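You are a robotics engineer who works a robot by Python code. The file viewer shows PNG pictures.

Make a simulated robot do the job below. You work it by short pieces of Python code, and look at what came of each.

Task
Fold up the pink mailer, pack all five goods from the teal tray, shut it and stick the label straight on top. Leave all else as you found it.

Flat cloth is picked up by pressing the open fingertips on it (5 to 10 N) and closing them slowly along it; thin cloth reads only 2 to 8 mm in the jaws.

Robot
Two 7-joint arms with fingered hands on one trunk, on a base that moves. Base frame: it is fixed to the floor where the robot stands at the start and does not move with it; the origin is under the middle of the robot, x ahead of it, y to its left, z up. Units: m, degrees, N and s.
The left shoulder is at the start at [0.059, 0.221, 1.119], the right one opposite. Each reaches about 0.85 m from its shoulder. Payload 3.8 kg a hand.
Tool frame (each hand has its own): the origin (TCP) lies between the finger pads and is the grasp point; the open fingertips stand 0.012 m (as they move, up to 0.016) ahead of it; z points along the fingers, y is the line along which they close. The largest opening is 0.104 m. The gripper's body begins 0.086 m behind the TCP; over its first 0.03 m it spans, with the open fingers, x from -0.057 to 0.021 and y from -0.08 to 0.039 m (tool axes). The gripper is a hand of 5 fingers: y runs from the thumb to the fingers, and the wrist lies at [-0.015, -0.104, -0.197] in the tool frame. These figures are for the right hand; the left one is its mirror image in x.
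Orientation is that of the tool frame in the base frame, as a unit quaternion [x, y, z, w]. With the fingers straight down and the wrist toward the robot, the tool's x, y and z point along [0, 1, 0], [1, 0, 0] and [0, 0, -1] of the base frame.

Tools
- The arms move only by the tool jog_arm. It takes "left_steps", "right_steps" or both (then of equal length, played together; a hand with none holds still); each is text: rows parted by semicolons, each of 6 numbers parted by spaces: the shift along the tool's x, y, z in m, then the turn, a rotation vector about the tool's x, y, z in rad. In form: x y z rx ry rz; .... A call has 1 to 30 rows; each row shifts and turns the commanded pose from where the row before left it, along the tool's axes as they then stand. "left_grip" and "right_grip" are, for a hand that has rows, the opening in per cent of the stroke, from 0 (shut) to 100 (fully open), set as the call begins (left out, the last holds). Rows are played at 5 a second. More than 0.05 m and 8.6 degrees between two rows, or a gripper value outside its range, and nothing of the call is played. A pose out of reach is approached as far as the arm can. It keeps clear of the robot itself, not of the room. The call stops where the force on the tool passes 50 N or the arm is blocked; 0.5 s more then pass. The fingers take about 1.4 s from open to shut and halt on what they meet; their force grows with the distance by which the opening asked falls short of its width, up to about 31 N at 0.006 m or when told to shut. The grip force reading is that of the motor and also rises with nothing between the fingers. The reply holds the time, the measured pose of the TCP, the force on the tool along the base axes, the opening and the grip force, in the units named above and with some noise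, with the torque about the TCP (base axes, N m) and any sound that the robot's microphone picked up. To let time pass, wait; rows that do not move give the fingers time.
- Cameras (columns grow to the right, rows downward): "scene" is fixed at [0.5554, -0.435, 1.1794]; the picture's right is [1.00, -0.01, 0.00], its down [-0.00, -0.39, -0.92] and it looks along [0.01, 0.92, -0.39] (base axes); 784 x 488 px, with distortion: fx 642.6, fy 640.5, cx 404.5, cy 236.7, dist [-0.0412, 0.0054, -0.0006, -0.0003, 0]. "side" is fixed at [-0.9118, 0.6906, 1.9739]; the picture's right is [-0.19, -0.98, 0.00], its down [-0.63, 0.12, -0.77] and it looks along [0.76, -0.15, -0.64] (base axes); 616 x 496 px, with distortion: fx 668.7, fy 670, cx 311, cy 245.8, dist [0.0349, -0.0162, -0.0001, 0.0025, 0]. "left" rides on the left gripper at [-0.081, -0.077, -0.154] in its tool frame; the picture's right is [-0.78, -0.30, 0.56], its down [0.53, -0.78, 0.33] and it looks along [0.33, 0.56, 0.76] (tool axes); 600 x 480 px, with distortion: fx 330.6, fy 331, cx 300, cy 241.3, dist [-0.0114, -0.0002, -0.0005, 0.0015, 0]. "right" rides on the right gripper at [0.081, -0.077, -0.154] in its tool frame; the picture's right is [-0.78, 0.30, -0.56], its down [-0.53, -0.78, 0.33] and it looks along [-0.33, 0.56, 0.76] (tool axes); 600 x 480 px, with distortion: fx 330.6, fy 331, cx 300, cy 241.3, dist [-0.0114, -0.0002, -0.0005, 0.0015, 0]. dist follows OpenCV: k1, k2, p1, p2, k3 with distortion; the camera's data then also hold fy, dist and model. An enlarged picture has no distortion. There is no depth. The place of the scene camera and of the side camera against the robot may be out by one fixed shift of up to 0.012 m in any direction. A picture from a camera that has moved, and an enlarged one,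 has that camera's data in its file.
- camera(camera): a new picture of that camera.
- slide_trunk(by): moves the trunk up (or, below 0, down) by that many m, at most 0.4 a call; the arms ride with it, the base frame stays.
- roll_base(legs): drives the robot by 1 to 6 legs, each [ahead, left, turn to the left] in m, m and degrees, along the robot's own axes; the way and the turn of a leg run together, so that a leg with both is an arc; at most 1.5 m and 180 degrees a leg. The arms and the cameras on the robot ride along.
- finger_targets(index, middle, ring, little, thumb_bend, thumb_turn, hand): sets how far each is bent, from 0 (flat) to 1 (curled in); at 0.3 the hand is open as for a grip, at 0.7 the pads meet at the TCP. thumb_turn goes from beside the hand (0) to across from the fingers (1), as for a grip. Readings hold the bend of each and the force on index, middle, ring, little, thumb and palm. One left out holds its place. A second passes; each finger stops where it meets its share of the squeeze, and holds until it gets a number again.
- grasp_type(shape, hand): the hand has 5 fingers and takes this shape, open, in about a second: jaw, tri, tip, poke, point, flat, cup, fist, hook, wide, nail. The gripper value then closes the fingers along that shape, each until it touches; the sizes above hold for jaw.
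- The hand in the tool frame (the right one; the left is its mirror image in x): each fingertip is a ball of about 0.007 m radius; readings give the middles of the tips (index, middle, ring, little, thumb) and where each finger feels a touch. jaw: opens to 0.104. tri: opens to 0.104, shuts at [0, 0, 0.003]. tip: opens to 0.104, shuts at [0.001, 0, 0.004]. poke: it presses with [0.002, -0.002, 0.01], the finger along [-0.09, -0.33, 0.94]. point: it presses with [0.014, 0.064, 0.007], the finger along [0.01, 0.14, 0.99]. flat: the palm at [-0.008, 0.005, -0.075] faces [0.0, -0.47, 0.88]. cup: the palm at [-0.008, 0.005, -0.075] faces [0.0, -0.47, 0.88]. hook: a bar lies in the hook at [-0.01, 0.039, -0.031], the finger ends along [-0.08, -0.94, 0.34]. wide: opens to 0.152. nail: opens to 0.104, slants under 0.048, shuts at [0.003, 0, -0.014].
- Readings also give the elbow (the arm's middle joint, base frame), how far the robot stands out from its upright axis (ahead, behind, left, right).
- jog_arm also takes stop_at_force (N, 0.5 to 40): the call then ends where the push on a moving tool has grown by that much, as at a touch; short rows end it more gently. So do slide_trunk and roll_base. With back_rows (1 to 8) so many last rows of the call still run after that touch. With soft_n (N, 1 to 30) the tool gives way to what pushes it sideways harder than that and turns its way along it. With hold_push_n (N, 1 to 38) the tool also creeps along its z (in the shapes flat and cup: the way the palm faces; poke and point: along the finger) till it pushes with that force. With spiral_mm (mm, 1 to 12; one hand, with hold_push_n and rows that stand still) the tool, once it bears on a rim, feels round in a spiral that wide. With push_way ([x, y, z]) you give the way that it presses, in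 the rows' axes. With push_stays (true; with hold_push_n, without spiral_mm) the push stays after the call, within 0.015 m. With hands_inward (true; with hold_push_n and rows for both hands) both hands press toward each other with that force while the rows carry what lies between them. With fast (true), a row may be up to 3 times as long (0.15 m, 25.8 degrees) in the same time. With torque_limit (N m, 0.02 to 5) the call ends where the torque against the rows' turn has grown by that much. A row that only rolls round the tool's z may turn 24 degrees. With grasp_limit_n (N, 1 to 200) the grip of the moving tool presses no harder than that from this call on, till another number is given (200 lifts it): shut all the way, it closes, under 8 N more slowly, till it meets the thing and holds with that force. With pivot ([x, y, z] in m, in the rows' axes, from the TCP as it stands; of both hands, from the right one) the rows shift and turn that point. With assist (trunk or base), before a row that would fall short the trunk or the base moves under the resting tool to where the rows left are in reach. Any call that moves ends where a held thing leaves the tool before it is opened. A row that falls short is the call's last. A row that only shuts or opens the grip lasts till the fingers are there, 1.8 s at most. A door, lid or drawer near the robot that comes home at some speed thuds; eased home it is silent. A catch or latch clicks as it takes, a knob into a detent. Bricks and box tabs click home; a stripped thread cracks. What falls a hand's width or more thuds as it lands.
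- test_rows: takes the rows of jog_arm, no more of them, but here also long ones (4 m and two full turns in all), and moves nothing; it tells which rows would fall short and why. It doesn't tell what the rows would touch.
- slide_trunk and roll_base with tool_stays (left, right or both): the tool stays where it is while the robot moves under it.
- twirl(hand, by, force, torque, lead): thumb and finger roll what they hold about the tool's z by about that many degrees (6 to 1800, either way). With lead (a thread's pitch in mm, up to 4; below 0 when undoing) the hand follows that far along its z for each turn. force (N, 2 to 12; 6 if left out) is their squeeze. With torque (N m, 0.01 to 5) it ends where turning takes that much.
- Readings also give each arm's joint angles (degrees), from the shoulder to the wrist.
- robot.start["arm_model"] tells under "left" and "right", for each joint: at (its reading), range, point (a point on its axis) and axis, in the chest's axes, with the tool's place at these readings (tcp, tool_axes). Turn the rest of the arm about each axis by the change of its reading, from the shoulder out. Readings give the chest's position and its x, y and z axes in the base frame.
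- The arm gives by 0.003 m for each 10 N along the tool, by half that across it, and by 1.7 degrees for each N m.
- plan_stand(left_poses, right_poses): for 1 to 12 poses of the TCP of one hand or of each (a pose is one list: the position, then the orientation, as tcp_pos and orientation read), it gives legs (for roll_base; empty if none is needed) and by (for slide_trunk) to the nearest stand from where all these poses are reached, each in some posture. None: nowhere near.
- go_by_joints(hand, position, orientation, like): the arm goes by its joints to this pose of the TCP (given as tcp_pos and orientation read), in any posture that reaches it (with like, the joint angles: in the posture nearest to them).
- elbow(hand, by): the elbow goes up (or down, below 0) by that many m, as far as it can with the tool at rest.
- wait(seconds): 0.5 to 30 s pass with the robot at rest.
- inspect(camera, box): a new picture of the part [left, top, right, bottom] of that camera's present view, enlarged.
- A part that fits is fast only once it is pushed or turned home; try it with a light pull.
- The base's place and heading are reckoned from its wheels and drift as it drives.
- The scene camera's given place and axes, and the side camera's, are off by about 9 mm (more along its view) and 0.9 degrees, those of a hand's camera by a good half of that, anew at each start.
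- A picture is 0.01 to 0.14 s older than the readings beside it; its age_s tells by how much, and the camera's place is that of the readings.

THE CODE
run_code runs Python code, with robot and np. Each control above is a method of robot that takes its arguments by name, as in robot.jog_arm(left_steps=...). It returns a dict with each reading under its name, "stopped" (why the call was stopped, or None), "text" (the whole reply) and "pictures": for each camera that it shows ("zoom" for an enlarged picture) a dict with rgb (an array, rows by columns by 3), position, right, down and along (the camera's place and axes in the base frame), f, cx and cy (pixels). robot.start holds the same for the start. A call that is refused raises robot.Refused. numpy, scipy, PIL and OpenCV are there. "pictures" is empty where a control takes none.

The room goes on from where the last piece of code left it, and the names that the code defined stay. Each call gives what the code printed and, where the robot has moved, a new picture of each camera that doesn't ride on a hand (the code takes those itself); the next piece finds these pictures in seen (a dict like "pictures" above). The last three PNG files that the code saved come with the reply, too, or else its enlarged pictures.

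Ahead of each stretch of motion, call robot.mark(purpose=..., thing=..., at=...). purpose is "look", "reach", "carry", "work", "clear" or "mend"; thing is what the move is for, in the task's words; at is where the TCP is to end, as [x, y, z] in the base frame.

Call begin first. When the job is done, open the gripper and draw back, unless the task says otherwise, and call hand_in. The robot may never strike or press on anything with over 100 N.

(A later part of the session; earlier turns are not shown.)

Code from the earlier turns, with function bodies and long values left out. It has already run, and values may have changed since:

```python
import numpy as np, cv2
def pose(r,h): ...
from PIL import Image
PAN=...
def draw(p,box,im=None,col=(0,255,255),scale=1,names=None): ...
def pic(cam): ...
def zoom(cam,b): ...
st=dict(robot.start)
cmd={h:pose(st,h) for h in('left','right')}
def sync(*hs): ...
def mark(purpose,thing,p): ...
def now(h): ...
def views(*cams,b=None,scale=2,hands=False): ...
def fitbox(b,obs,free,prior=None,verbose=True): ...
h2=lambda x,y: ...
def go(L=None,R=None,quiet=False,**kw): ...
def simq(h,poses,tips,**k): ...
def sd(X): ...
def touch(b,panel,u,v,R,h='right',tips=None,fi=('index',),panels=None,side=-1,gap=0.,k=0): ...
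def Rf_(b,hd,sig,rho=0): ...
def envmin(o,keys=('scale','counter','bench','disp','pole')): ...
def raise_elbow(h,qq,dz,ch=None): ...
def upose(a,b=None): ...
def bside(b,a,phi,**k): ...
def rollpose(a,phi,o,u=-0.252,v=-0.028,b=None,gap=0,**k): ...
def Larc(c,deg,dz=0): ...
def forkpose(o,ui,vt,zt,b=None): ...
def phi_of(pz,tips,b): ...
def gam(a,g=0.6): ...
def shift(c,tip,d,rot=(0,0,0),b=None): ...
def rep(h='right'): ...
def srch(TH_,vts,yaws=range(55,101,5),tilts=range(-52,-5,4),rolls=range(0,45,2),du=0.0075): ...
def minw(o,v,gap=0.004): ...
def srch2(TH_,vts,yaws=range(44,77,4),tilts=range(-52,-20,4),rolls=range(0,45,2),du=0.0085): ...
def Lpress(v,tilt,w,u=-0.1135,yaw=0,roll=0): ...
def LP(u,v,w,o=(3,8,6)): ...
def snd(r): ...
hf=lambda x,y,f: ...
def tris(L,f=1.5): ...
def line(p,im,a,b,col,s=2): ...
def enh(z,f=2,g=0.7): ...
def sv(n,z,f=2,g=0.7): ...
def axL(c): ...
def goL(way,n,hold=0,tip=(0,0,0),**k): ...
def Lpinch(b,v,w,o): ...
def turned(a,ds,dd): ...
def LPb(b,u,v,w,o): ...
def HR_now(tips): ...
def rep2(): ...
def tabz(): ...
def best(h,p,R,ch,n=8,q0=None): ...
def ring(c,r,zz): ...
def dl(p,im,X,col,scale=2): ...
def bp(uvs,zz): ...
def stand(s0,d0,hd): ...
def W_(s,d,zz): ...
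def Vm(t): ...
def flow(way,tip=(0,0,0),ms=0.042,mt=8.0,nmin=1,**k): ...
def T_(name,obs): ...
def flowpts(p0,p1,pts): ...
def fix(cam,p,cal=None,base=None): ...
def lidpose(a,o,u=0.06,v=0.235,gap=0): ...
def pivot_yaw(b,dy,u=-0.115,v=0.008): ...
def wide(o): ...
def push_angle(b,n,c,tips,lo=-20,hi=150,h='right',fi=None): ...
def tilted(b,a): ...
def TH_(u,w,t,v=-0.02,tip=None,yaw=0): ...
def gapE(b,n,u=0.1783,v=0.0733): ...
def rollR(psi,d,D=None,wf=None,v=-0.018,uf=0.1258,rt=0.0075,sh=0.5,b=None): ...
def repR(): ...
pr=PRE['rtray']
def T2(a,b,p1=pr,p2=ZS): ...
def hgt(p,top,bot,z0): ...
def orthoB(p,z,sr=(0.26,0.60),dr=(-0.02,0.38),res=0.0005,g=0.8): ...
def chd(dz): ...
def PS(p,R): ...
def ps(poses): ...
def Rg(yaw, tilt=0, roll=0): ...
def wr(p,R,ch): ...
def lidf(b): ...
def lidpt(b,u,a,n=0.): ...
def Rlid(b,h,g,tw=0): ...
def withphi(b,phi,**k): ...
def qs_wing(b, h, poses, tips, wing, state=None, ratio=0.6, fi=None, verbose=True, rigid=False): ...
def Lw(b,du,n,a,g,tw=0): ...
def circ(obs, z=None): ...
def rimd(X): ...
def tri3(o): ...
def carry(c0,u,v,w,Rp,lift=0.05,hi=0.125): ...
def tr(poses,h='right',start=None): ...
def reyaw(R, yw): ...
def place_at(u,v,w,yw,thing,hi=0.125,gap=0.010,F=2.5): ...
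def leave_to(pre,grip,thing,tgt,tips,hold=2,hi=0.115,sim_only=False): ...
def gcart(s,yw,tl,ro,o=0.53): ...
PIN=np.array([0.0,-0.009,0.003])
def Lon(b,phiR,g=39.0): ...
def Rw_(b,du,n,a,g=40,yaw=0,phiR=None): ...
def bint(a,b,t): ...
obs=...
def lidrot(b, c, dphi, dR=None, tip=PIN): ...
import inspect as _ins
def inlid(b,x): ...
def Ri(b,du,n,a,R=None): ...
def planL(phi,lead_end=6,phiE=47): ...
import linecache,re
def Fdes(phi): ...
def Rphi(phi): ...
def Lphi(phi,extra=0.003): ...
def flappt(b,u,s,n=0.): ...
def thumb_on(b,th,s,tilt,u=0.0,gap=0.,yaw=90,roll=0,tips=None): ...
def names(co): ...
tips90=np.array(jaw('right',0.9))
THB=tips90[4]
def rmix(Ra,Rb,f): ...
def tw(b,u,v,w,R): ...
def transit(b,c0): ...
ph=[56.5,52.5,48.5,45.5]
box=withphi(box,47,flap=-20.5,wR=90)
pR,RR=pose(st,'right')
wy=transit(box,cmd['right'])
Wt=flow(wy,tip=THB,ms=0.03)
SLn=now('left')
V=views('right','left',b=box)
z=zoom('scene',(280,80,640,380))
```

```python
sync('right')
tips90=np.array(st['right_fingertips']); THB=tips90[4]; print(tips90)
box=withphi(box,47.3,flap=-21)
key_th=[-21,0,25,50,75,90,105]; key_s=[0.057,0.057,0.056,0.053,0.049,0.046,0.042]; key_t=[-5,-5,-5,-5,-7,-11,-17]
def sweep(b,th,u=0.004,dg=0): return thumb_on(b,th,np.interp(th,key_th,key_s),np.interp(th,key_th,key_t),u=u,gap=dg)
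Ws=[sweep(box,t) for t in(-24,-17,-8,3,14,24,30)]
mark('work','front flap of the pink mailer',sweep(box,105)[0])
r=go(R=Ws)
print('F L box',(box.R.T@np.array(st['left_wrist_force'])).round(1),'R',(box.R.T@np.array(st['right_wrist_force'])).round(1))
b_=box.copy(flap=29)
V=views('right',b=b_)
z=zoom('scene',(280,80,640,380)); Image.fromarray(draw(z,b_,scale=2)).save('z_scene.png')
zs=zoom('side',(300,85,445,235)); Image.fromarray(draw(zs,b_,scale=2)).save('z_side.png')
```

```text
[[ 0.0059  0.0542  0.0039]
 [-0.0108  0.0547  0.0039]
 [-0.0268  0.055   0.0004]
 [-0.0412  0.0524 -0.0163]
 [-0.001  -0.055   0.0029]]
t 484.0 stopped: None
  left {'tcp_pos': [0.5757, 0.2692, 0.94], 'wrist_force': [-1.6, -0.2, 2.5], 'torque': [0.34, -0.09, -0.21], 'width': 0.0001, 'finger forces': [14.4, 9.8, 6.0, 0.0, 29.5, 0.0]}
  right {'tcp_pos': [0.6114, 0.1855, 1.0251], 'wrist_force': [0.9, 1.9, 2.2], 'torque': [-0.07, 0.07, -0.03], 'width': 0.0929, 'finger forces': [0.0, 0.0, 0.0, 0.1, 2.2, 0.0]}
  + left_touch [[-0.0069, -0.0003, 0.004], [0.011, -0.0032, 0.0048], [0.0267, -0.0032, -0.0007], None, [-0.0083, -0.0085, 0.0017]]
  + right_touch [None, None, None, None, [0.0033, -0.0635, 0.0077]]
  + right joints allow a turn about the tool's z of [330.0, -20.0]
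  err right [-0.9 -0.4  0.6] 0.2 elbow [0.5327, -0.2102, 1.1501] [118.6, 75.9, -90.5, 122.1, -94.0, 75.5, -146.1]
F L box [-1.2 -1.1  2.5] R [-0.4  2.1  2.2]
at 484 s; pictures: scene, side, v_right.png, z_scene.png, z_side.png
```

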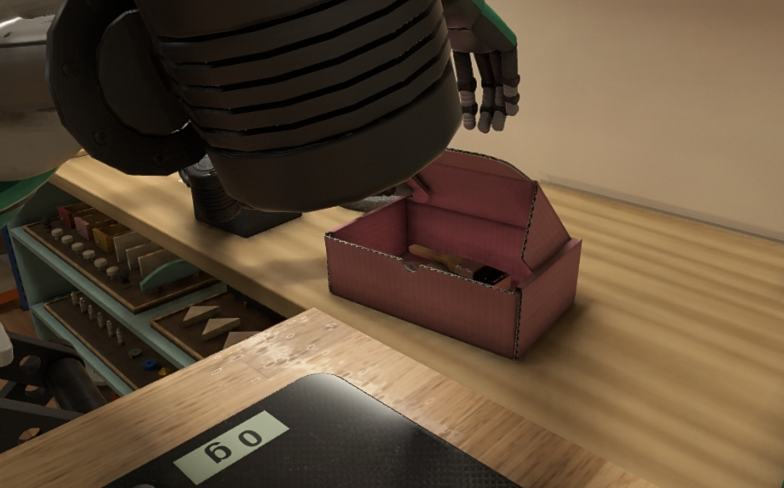

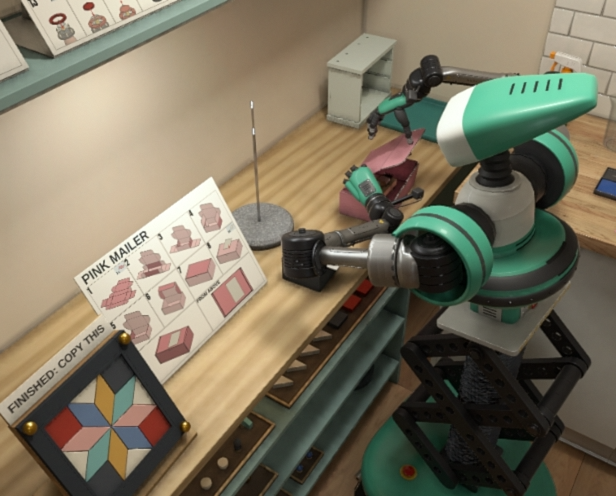

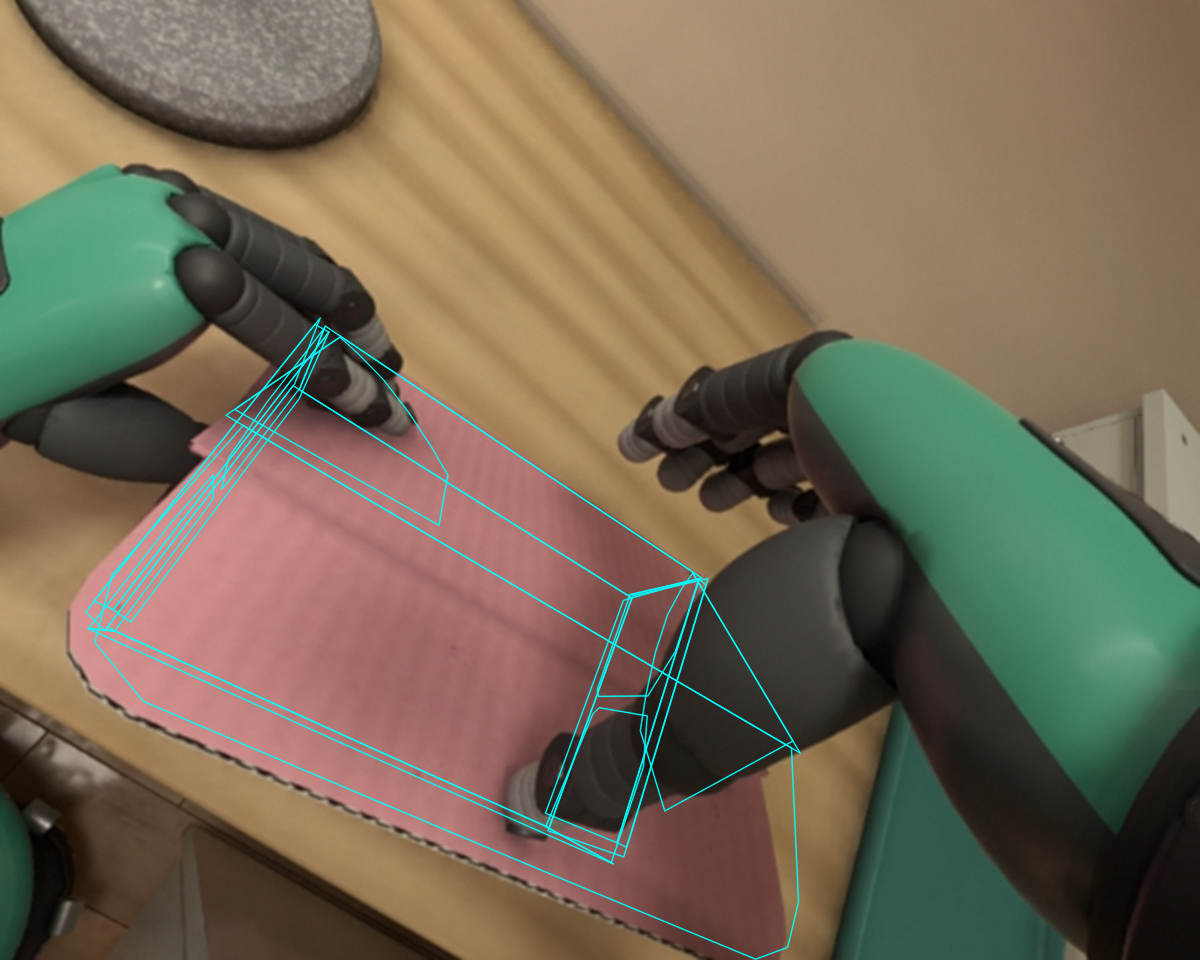

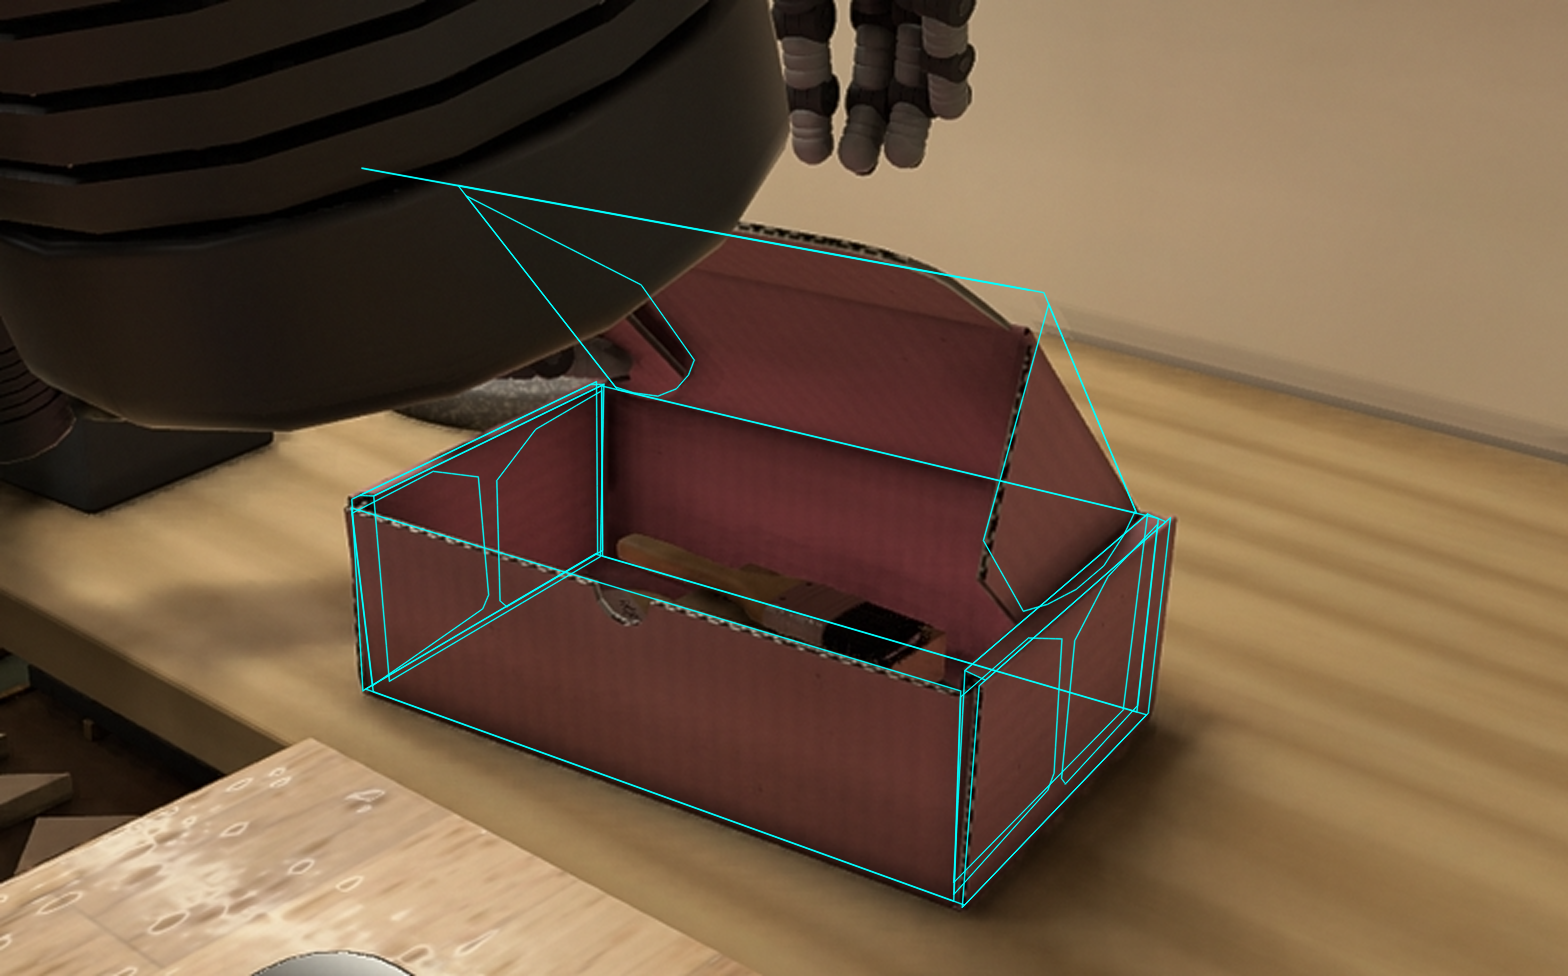

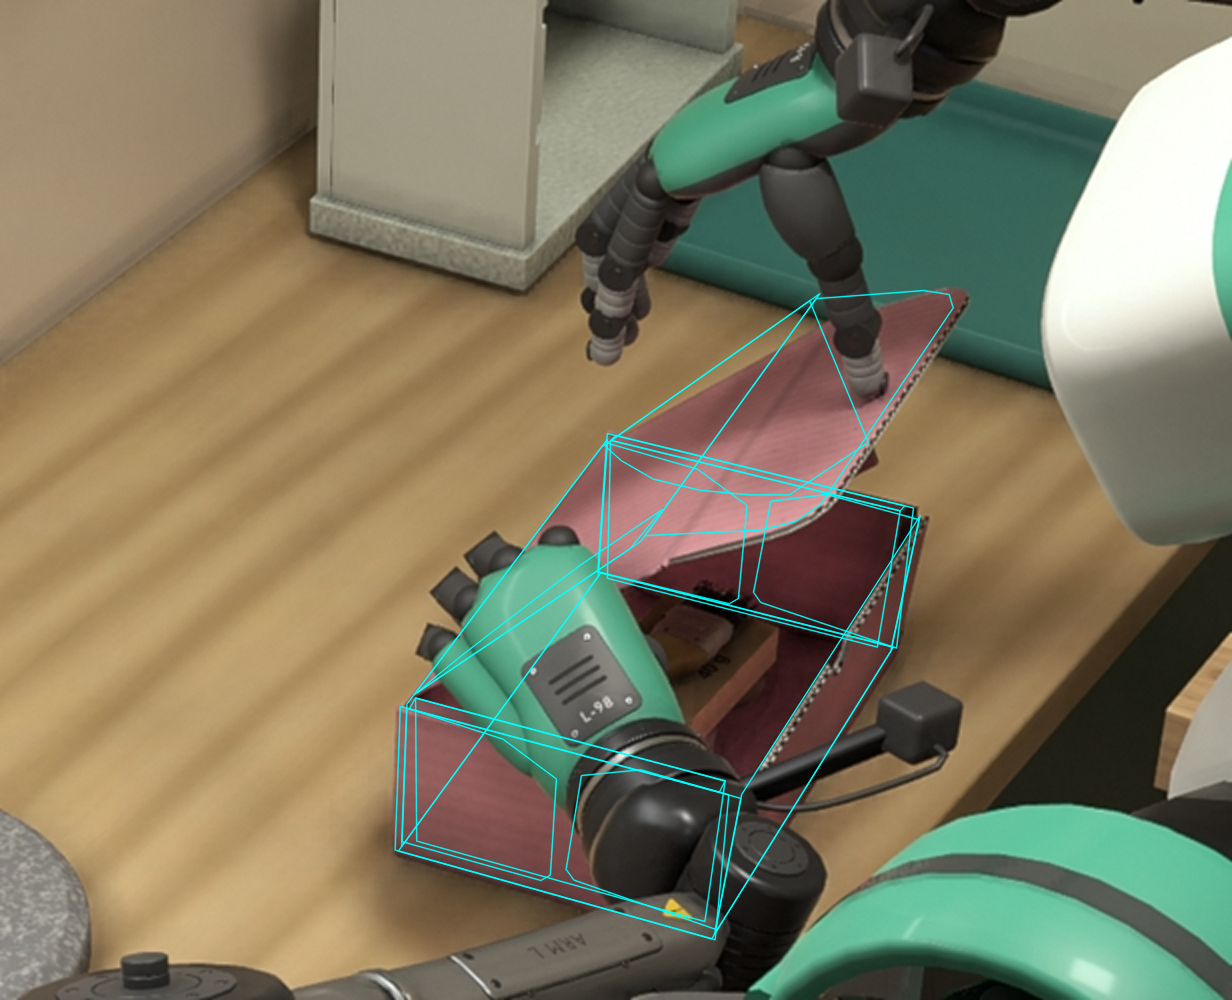

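```python
box=withphi(box,41.7,flap=13)
def flap_state(b):
    p_,R_=pose(st,'right'); x=p_+R_@np.array(st['right_fingertips'][4]); C=lidpt(b,0,0.1385,-0.0015); U_,A_,N_=lidf(b); d=x-C
    a_,n_=d@A_,d@N_; rr=np.hypot(a_,n_); s_=np.sqrt(rr**2-0.0105**2)
    return round(float(np.degrees(np.arctan2(-n_,a_)+np.arcsin(0.0105/rr))),1),round(float(s_),4)
print(flap_state(box))
Ws=[thumb_on(withphi(box,f),th,s,tl,u=0.004) for f,th,s,tl in[(41.7,19,0.052,-5),(41.7,29,0.052,-5),(42,40,0.051,-5),(42.3,51,0.050,-5),(42.6,60,0.049,-5),(42.8,65,0.048,-5)]]
_=simq('right',Ws,tips90,box=withphi(box,43),other=now('left'),thr=0.015,skip=('flap',))
r=go(R=Ws)
print('F L box',(box.R.T@np.array(st['left_wrist_force'])).round(1),'R',(box.R.T@np.array(st['right_wrist_force'])).round(1))
b_=withphi(box,43); b_.a['flap']=flap_state(b_)[0]; print(flap_state(b_))
V=views('right',b=b_)
z=zoom('scene',(280,80,640,380)); Image.fromarray(draw(z,b_,scale=2)).save('z_scene.png')
zs=zoom('side',(300,85,445,235)); Image.fromarray(draw(zs,b_,scale=2)).save('z_side.png')
```

```text
(10.3, 0.0558)
   5   ('q', [115.0, 78.0, -94.0, 125.0, -99.0, 71.0, -145.0], 'elb', [0.17, -0.4, 0.32])
t 485.6 stopped: None
  left {'tcp_pos': [0.5781, 0.2709, 0.9369], 'wrist_force': [0.0, 1.7, -1.1], 'torque': [0.44, -0.03, -0.15], 'width': 0.0001, 'finger forces': [12.6, 9.8, 5.3, 0.1, 31.0, 0.0]}
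  right {'tcp_pos': [0.6075, 0.1792, 0.9825], 'wrist_force': [0.7, -1.5, 5.4], 'torque': [-0.23, 0.14, 0.07], 'width': 0.0908, 'finger forces': [0.1, 0.0, 0.0, 0.0, 5.1, 0.1]}
  + left_touch [[-0.0053, -0.0024, 0.0044], [0.0102, -0.0033, 0.0049], [0.0275, -0.0045, -0.001], None, [-0.0084, -0.0108, 0.0026]]
  + right_touch [None, None, None, None, [-0.0012, -0.0552, 0.0076]]
  + right joints allow a turn about the tool's z of [330.0, -20.0]
  err right [-1.  -1.6  0.6] 0.4 elbow [0.5254, -0.2208, 1.142] [114.2, 78.6, -92.6, 125.4, -98.6, 71.3, -145.2]
F L box [-1.   1.4 -1.1] R [ 1.4 -0.8  5.4]
(61.2, 0.0523)
at 486 s; pictures: scene, side, v_right.png, z_scene.png, z_side.png
```

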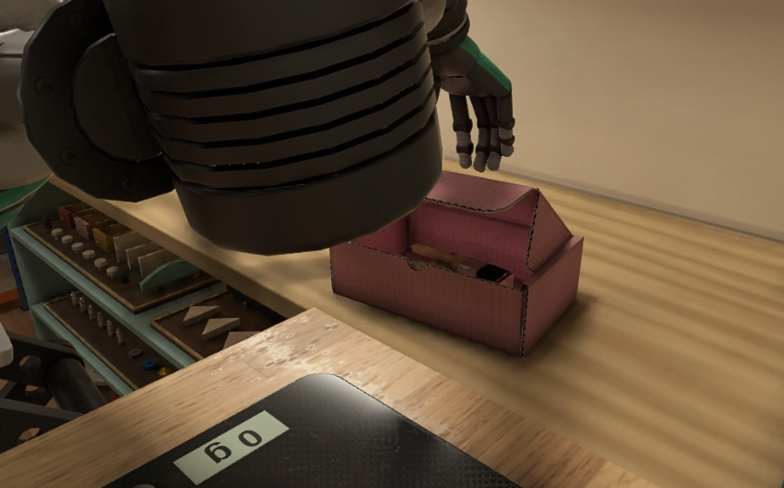

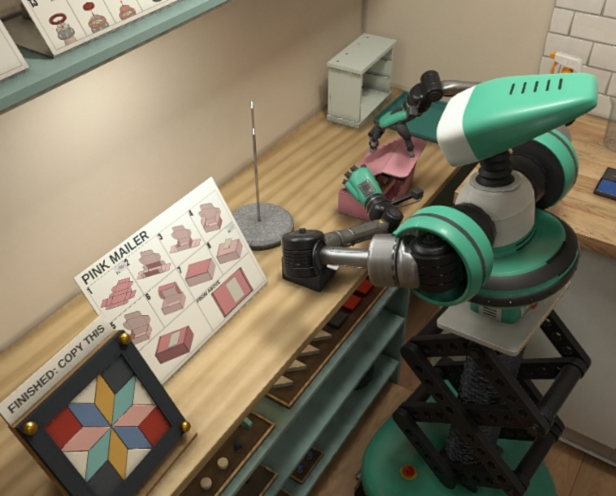

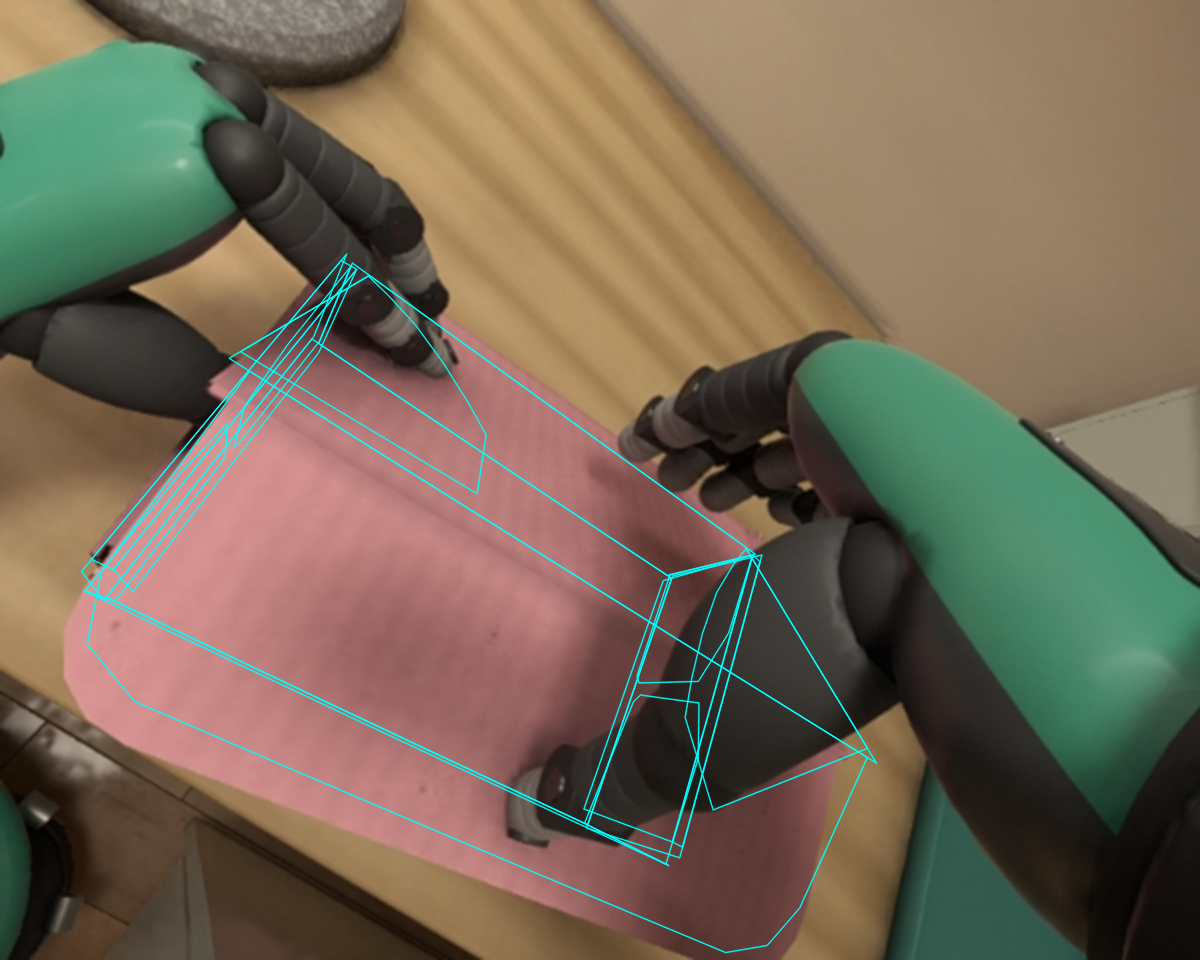

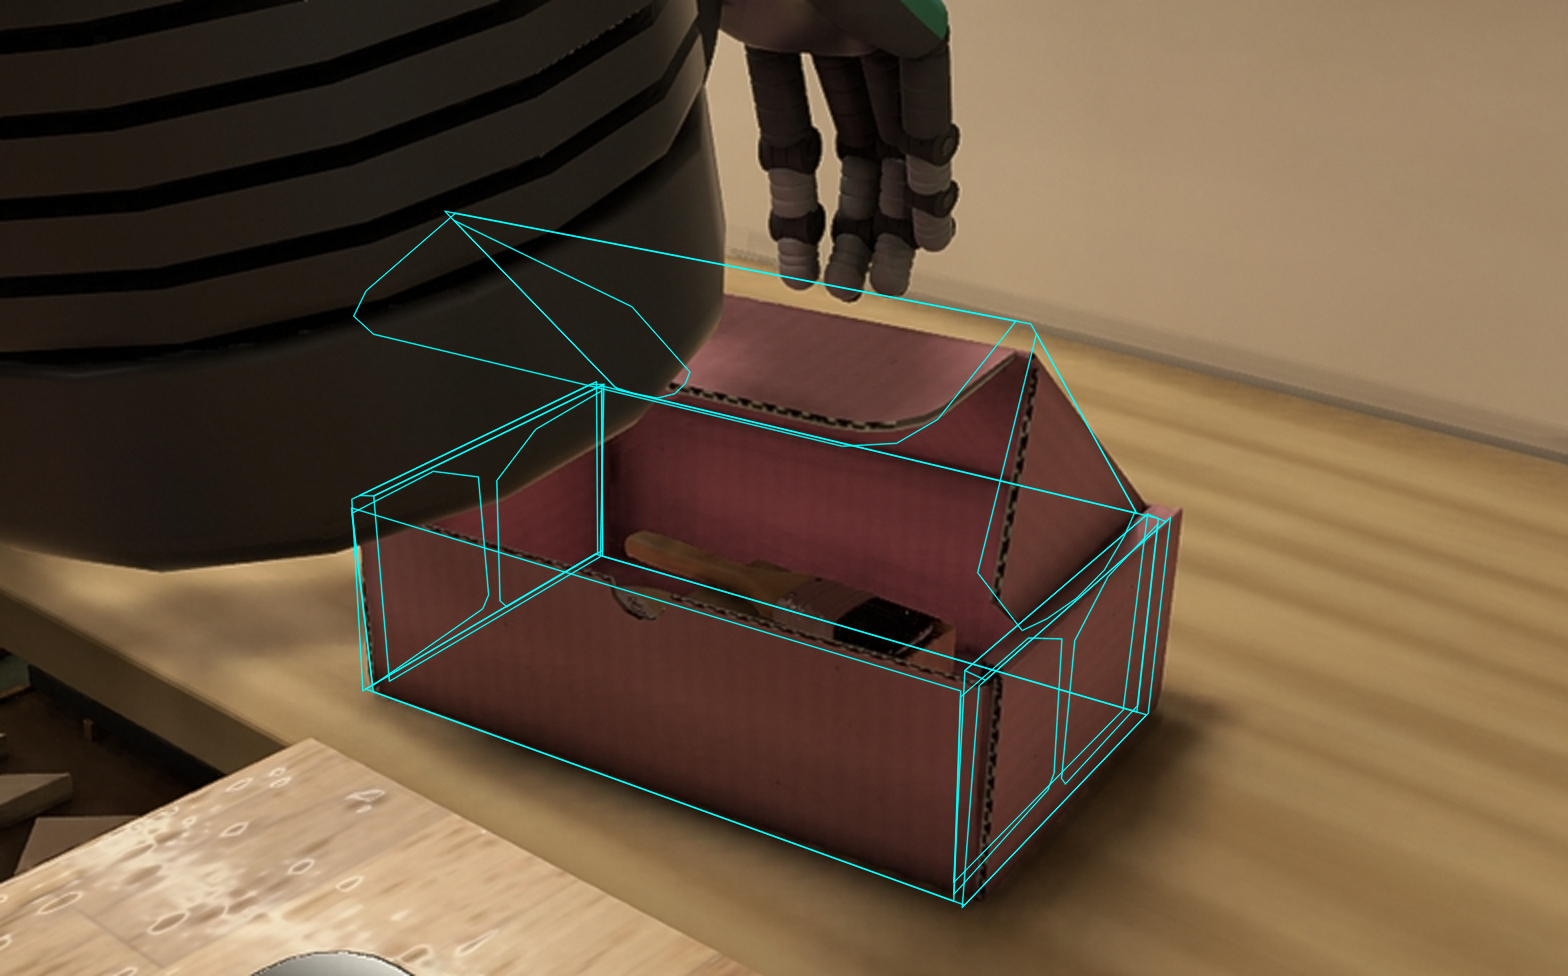

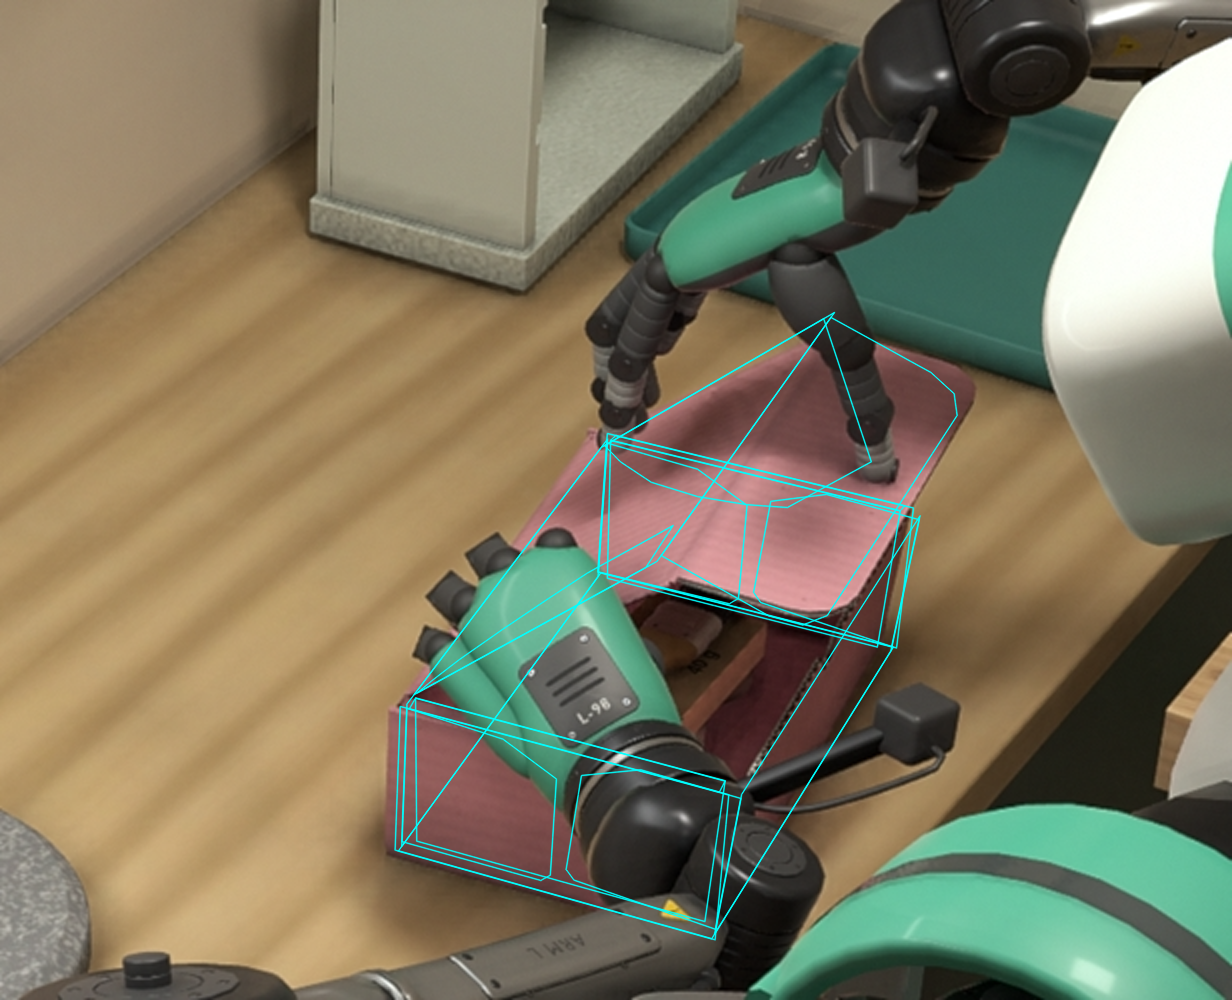

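```python
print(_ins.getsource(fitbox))
pr=V['right']
obs=[(z,h2(985,893),'floor',(117,-71),-3),(z,h2(372,688),'floor',(-117,-71),-3),(z,h2(1035,352),'lid',(105,279),-1.5),(z,h2(997,605),'wR',(170,249),-1.5),
     (zs,h2(388,850),'floor',(-117,71),-3),(zs,h2(672,583),'lid',(-105,279),-1.5),(pr,h2(209,385),'lid',(-105,279),-1.5),(z,h2(872,426),'flap',(82,345),-1.5),(zs,h2(838,606),'flap',(-82,345),-1.5),(z,h2(1181,510),'B',(117,142),-3)]
bf=fitbox(withphi(box,36,flap=43),obs,['x','y','yaw','lid','flap'])
```

```text
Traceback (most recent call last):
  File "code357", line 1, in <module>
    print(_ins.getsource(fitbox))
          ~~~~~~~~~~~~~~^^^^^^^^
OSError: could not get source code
at 486 s; pictures: none, as the robot has not moved
```

```python
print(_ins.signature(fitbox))
n_=0
for k in sorted([k for k in linecache.cache if k.startswith('code')],key=lambda s:-int(s[4:])):
    for l in linecache.getlines(k):
        if 'fitbox(' in l and n_<4: print(k,l.rstrip()[:300]); n_+=1
pr=V['right']
obs=[(z,h2(985,893),'floor',(117,-71),-3),(z,h2(372,688),'floor',(-117,-71),-3),(z,h2(1035,352),'lid',(105,279),-1.5),(z,h2(997,605),'wR',(170,249),-1.5),
     (zs,h2(388,850),'floor',(-117,71),-3),(zs,h2(672,583),'lid',(-105,279),-1.5),(pr,h2(209,385),'lid',(-105,279),-1.5),(z,h2(872,426),'flap',(82,345),-1.5),(zs,h2(838,606),'flap',(-82,345),-1.5),(z,h2(1181,510),'B',(117,142),-3)]
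```

```text
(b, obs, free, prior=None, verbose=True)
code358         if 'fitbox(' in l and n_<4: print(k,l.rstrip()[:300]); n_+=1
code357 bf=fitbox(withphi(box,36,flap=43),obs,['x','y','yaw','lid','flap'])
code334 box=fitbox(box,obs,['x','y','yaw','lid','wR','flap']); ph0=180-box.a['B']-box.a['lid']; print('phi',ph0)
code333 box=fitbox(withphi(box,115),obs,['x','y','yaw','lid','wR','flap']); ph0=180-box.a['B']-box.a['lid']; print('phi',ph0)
at 486 s; pictures: none, as the robot has not moved
```

```python
bf=fitbox(withphi(box,36,flap=43),obs,['x','y','yaw','lid','flap'])
def phiof(b): return 180-b.a['B']-b.a['lid']
print(phiof(bf),bf.a['flap'],box.inv(bf.c),flap_state(bf))
Image.fromarray(draw(z,bf,scale=2)).save('z_scene.png'); Image.fromarray(draw(zs,bf,scale=2)).save('z_side.png')
pl=pic('left'); Image.fromarray(draw(pl,bf,scale=2)).save('v_left.png')
p_,R_=pose(st,'left'); print('pinch',inlid(bf,p_+R_@PIN).round(4))
```

```text
fit [0.625  0.2093 0.8243] -34.1 [0. 0. 0.] {'B': 90.0, 'lid': 52.7, 'wL': 173.0, 'eBL': 90.0, 'F': 85.5, 'eFL': 90.0, 'eFR': 89.0, 'wR': 90.0, 'oL': 90.0, 'sL': 78.0, 'iL': 102.0, 'eBR': 89.0, 'oR': 90.0, 'flap': 43.3, 'sR': 80.0, 'iR': 100.0} res mm [ 1.4  1.8  0.5  2.1  0.4 -0.6  0.7 -1.2 -2.7  3.3 -2.6 -1.   2.5  1.4 -5.3  1.4  3.3 -0.9 -0.6 -2.2]
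37.282145517681585 43.27435585534729 [[-0.0004  0.0085  0.    ]] (44.2, 0.0519)
pinch [-0.072   0.0586 -0.0078]
at 486 s; pictures: z_scene.png, z_side.png, v_left.png
```

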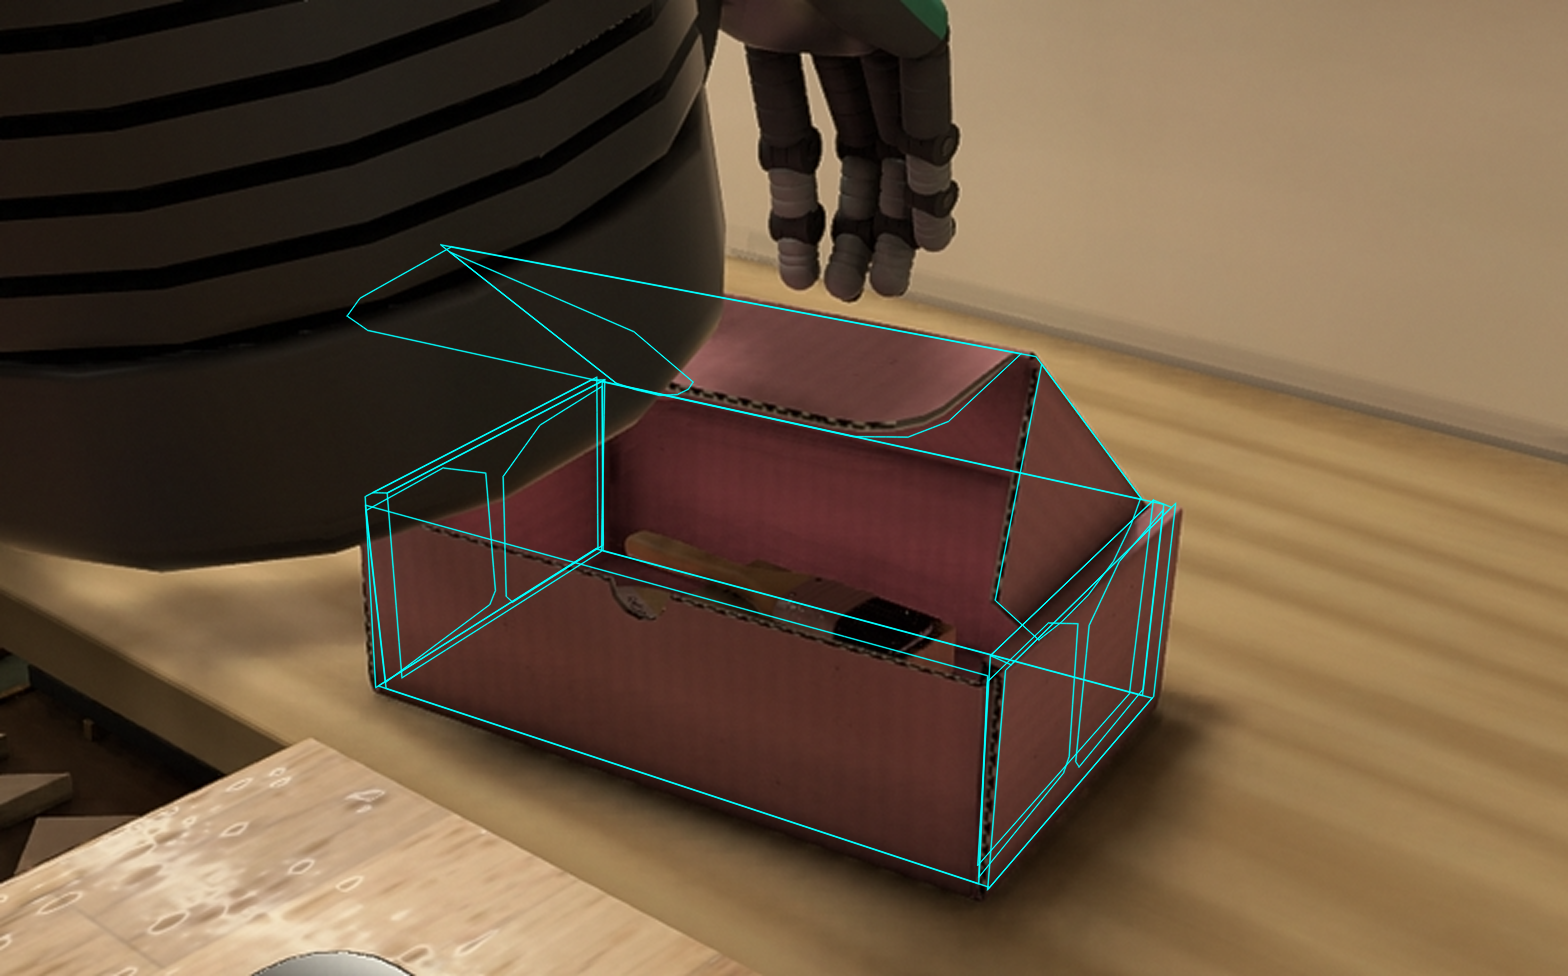

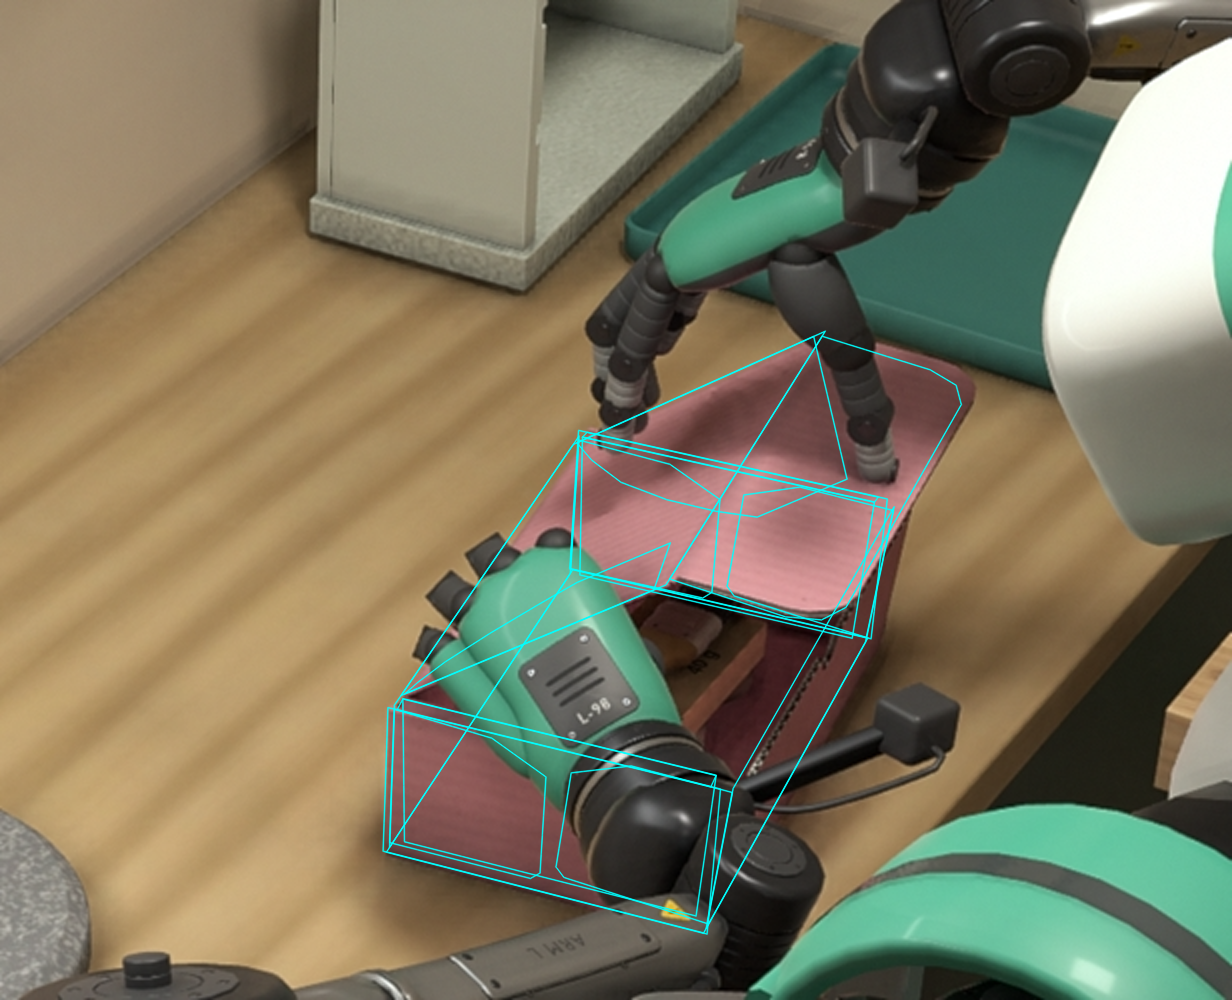

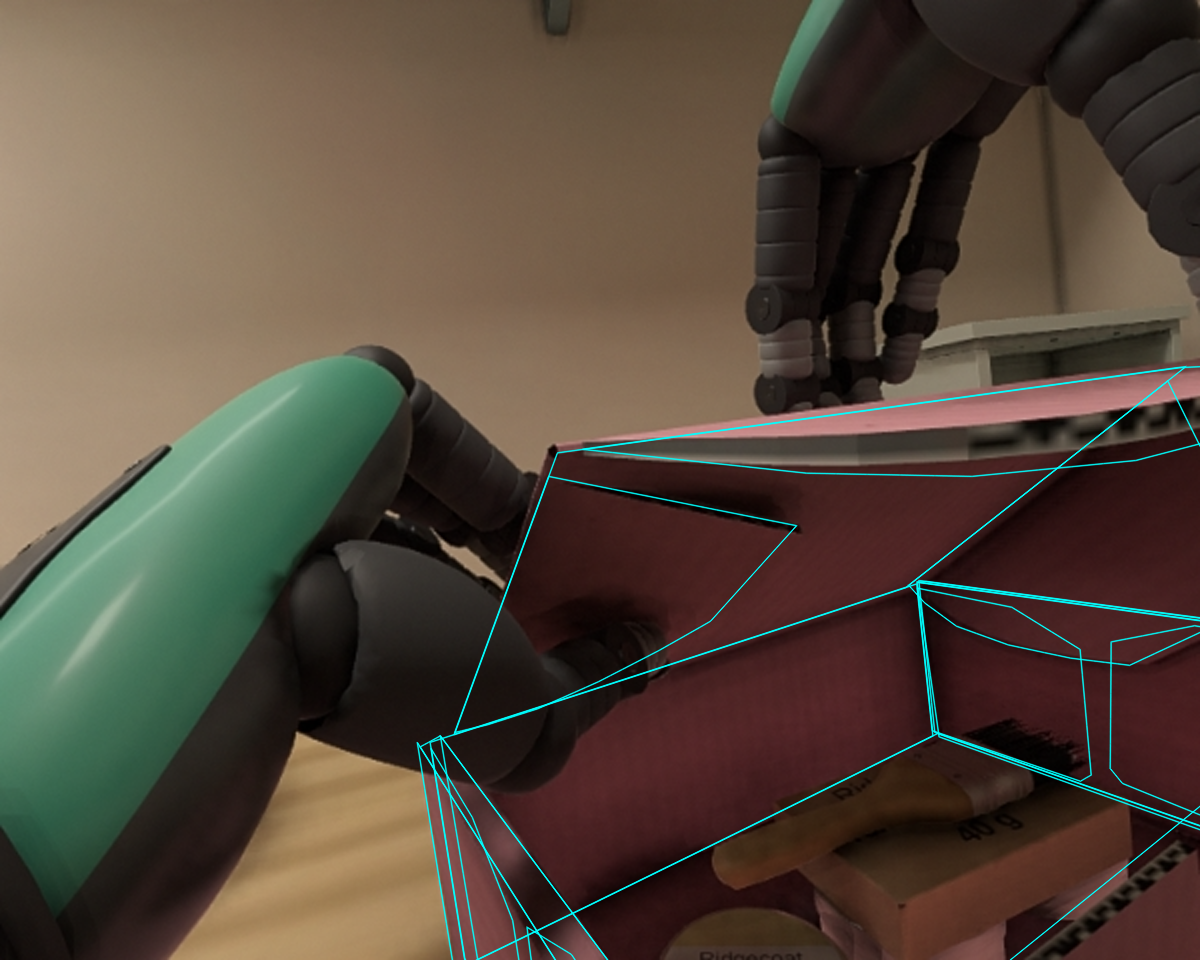

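```python
obs+= [(zs,h2(592,432),'B',(117,142),-3),(zs,h2(912,516),'F',(113,-142),-3)]
bf=fitbox(bf,obs,['x','y','yaw','lid','flap']); box=bf; print(phiof(box),flap_state(box))
tipsN=np.array(st['right_fingertips']); print(tipsN[4],THB)
p_,R_=pose(st,'right'); uT=box.inv(p_+R_@tipsN[4])[0][0]; print('u',uT)
f0=phiof(box); th0,s0=flap_state(box)
Ws=[thumb_on(withphi(box,f0+df),th,s,tl,u=uT-du,gap=-0.0015) for df,th,s,tl,du in[(0,49,s0,-5,0.0),(0.1,56,s0-0.0005,-5,0.001),(0.3,64,s0-0.001,-5.3,0.002),(0.6,72,s0-0.0015,-6,0.003),(0.8,78,s0-0.002,-6.5,0.004)]]
print([ (box.inv(c[0])[0]*1000).round(1).tolist() for c in [cmd['right']]+Ws])
_=simq('right',Ws,tips90,box=withphi(box,f0+1),other=now('left'),thr=0.015,skip=('flap',))
```

```text
fit [0.6246 0.2067 0.8243] -34.9 [0. 0. 0.] {'B': 90.0, 'lid': 52.2, 'wL': 173.0, 'eBL': 90.0, 'F': 85.5, 'eFL': 90.0, 'eFR': 89.0, 'wR': 90.0, 'oL': 90.0, 'sL': 78.0, 'iL': 102.0, 'eBR': 89.0, 'oR': 90.0, 'flap': 44.3, 'sR': 80.0, 'iR': 100.0} res mm [-0.3  3.8  0.1  2.4 -0.3 -0.7 -0.5 -0.9 -1.3  2.3 -2.3 -2.2  3.1  1.2 -6.9  1.6  3.5 -1.   0.1 -0.3 -2.9 -1.4 -1.3 -2.9]
37.86022503578431 (46.2, 0.0502)
[-0.0011 -0.0575  0.0017] [-0.001  -0.055   0.0029]
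u 0.0017022106706679327
[[1.7, -30.4, 157.6], [0.7, -34.5, 156.1], [-0.3, -33.4, 150.3], [-1.3, -31.2, 143.9], [-2.3, -28.2, 137.7], [-3.3, -25.3, 133.4]]
   0  index/lid:15 
   1  index/lid:11 middle/lid:11 ring/lid:14 
   2  index/lid:7 middle/lid:7 ring/lid:11 
   3  index/lid:4 middle/lid:4 ring/lid:7 
   4  index/lid:2 middle/lid:2 ring/lid:5 ('q', [112.0, 76.0, -95.0, 124.0, -101.0, 69.0, -145.0], 'elb', [0.16, -0.4, 0.31])
at 486 s; pictures: none, as the robot has not moved
```

```python
Ws=[(c[0]+box.R@np.array([0,0.003,0.0005]),c[1]) for c in Ws]
r=go(R=Ws)
print('F L box',(box.R.T@np.array(st['left_wrist_force'])).round(1),'R',(box.R.T@np.array(st['right_wrist_force'])).round(1))
b_=withphi(box,38.5); b_.a['flap']=flap_state(b_)[0]; print(flap_state(b_))
V=views('left',b=b_); pr=pic('right')
z=zoom('scene',(280,80,640,380)); Image.fromarray(draw(z,b_,scale=2)).save('z_scene.png')
zs=zoom('side',(300,85,445,235)); Image.fromarray(draw(zs,b_,scale=2)).save('z_side.png')
```

```text
t 487.1 stopped: None
  left {'tcp_pos': [0.5775, 0.2717, 0.9383], 'wrist_force': [-0.4, 4.4, -0.3], 'torque': [0.4, -0.04, -0.18], 'width': 0.0001, 'finger forces': [14.9, 8.0, 6.3, 0.0, 28.8, 0.0]}
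  right {'tcp_pos': [0.61, 0.1881, 0.9569], 'wrist_force': [1.1, -4.0, 4.5], 'torque': [-0.2, 0.07, 0.13], 'width': 0.0923, 'finger forces': [0.1, 0.0, 0.0, 0.1, 4.8, 0.0]}
  + left_touch [[-0.0072, -0.0018, 0.0037], [0.0128, -0.003, 0.0044], [0.0289, -0.0054, -0.0002], None, [-0.008, -0.0105, 0.0014]]
  + right_touch [None, None, None, None, [-0.0008, -0.0495, 0.0075]]
  + right joints allow a turn about the tool's z of [330.0, -10.0]
  err right [ 0.9 -2.1 -1.3] 0.4 elbow [0.5313, -0.2113, 1.143] [112.7, 76.3, -96.3, 123.9, -100.9, 68.0, -145.3]
F L box [-2.8  3.4 -0.3] R [ 3.2 -2.7  4.5]
(84.0, 0.0442)
at 487 s; pictures: scene, side, v_left.png, z_scene.png, z_side.png
```

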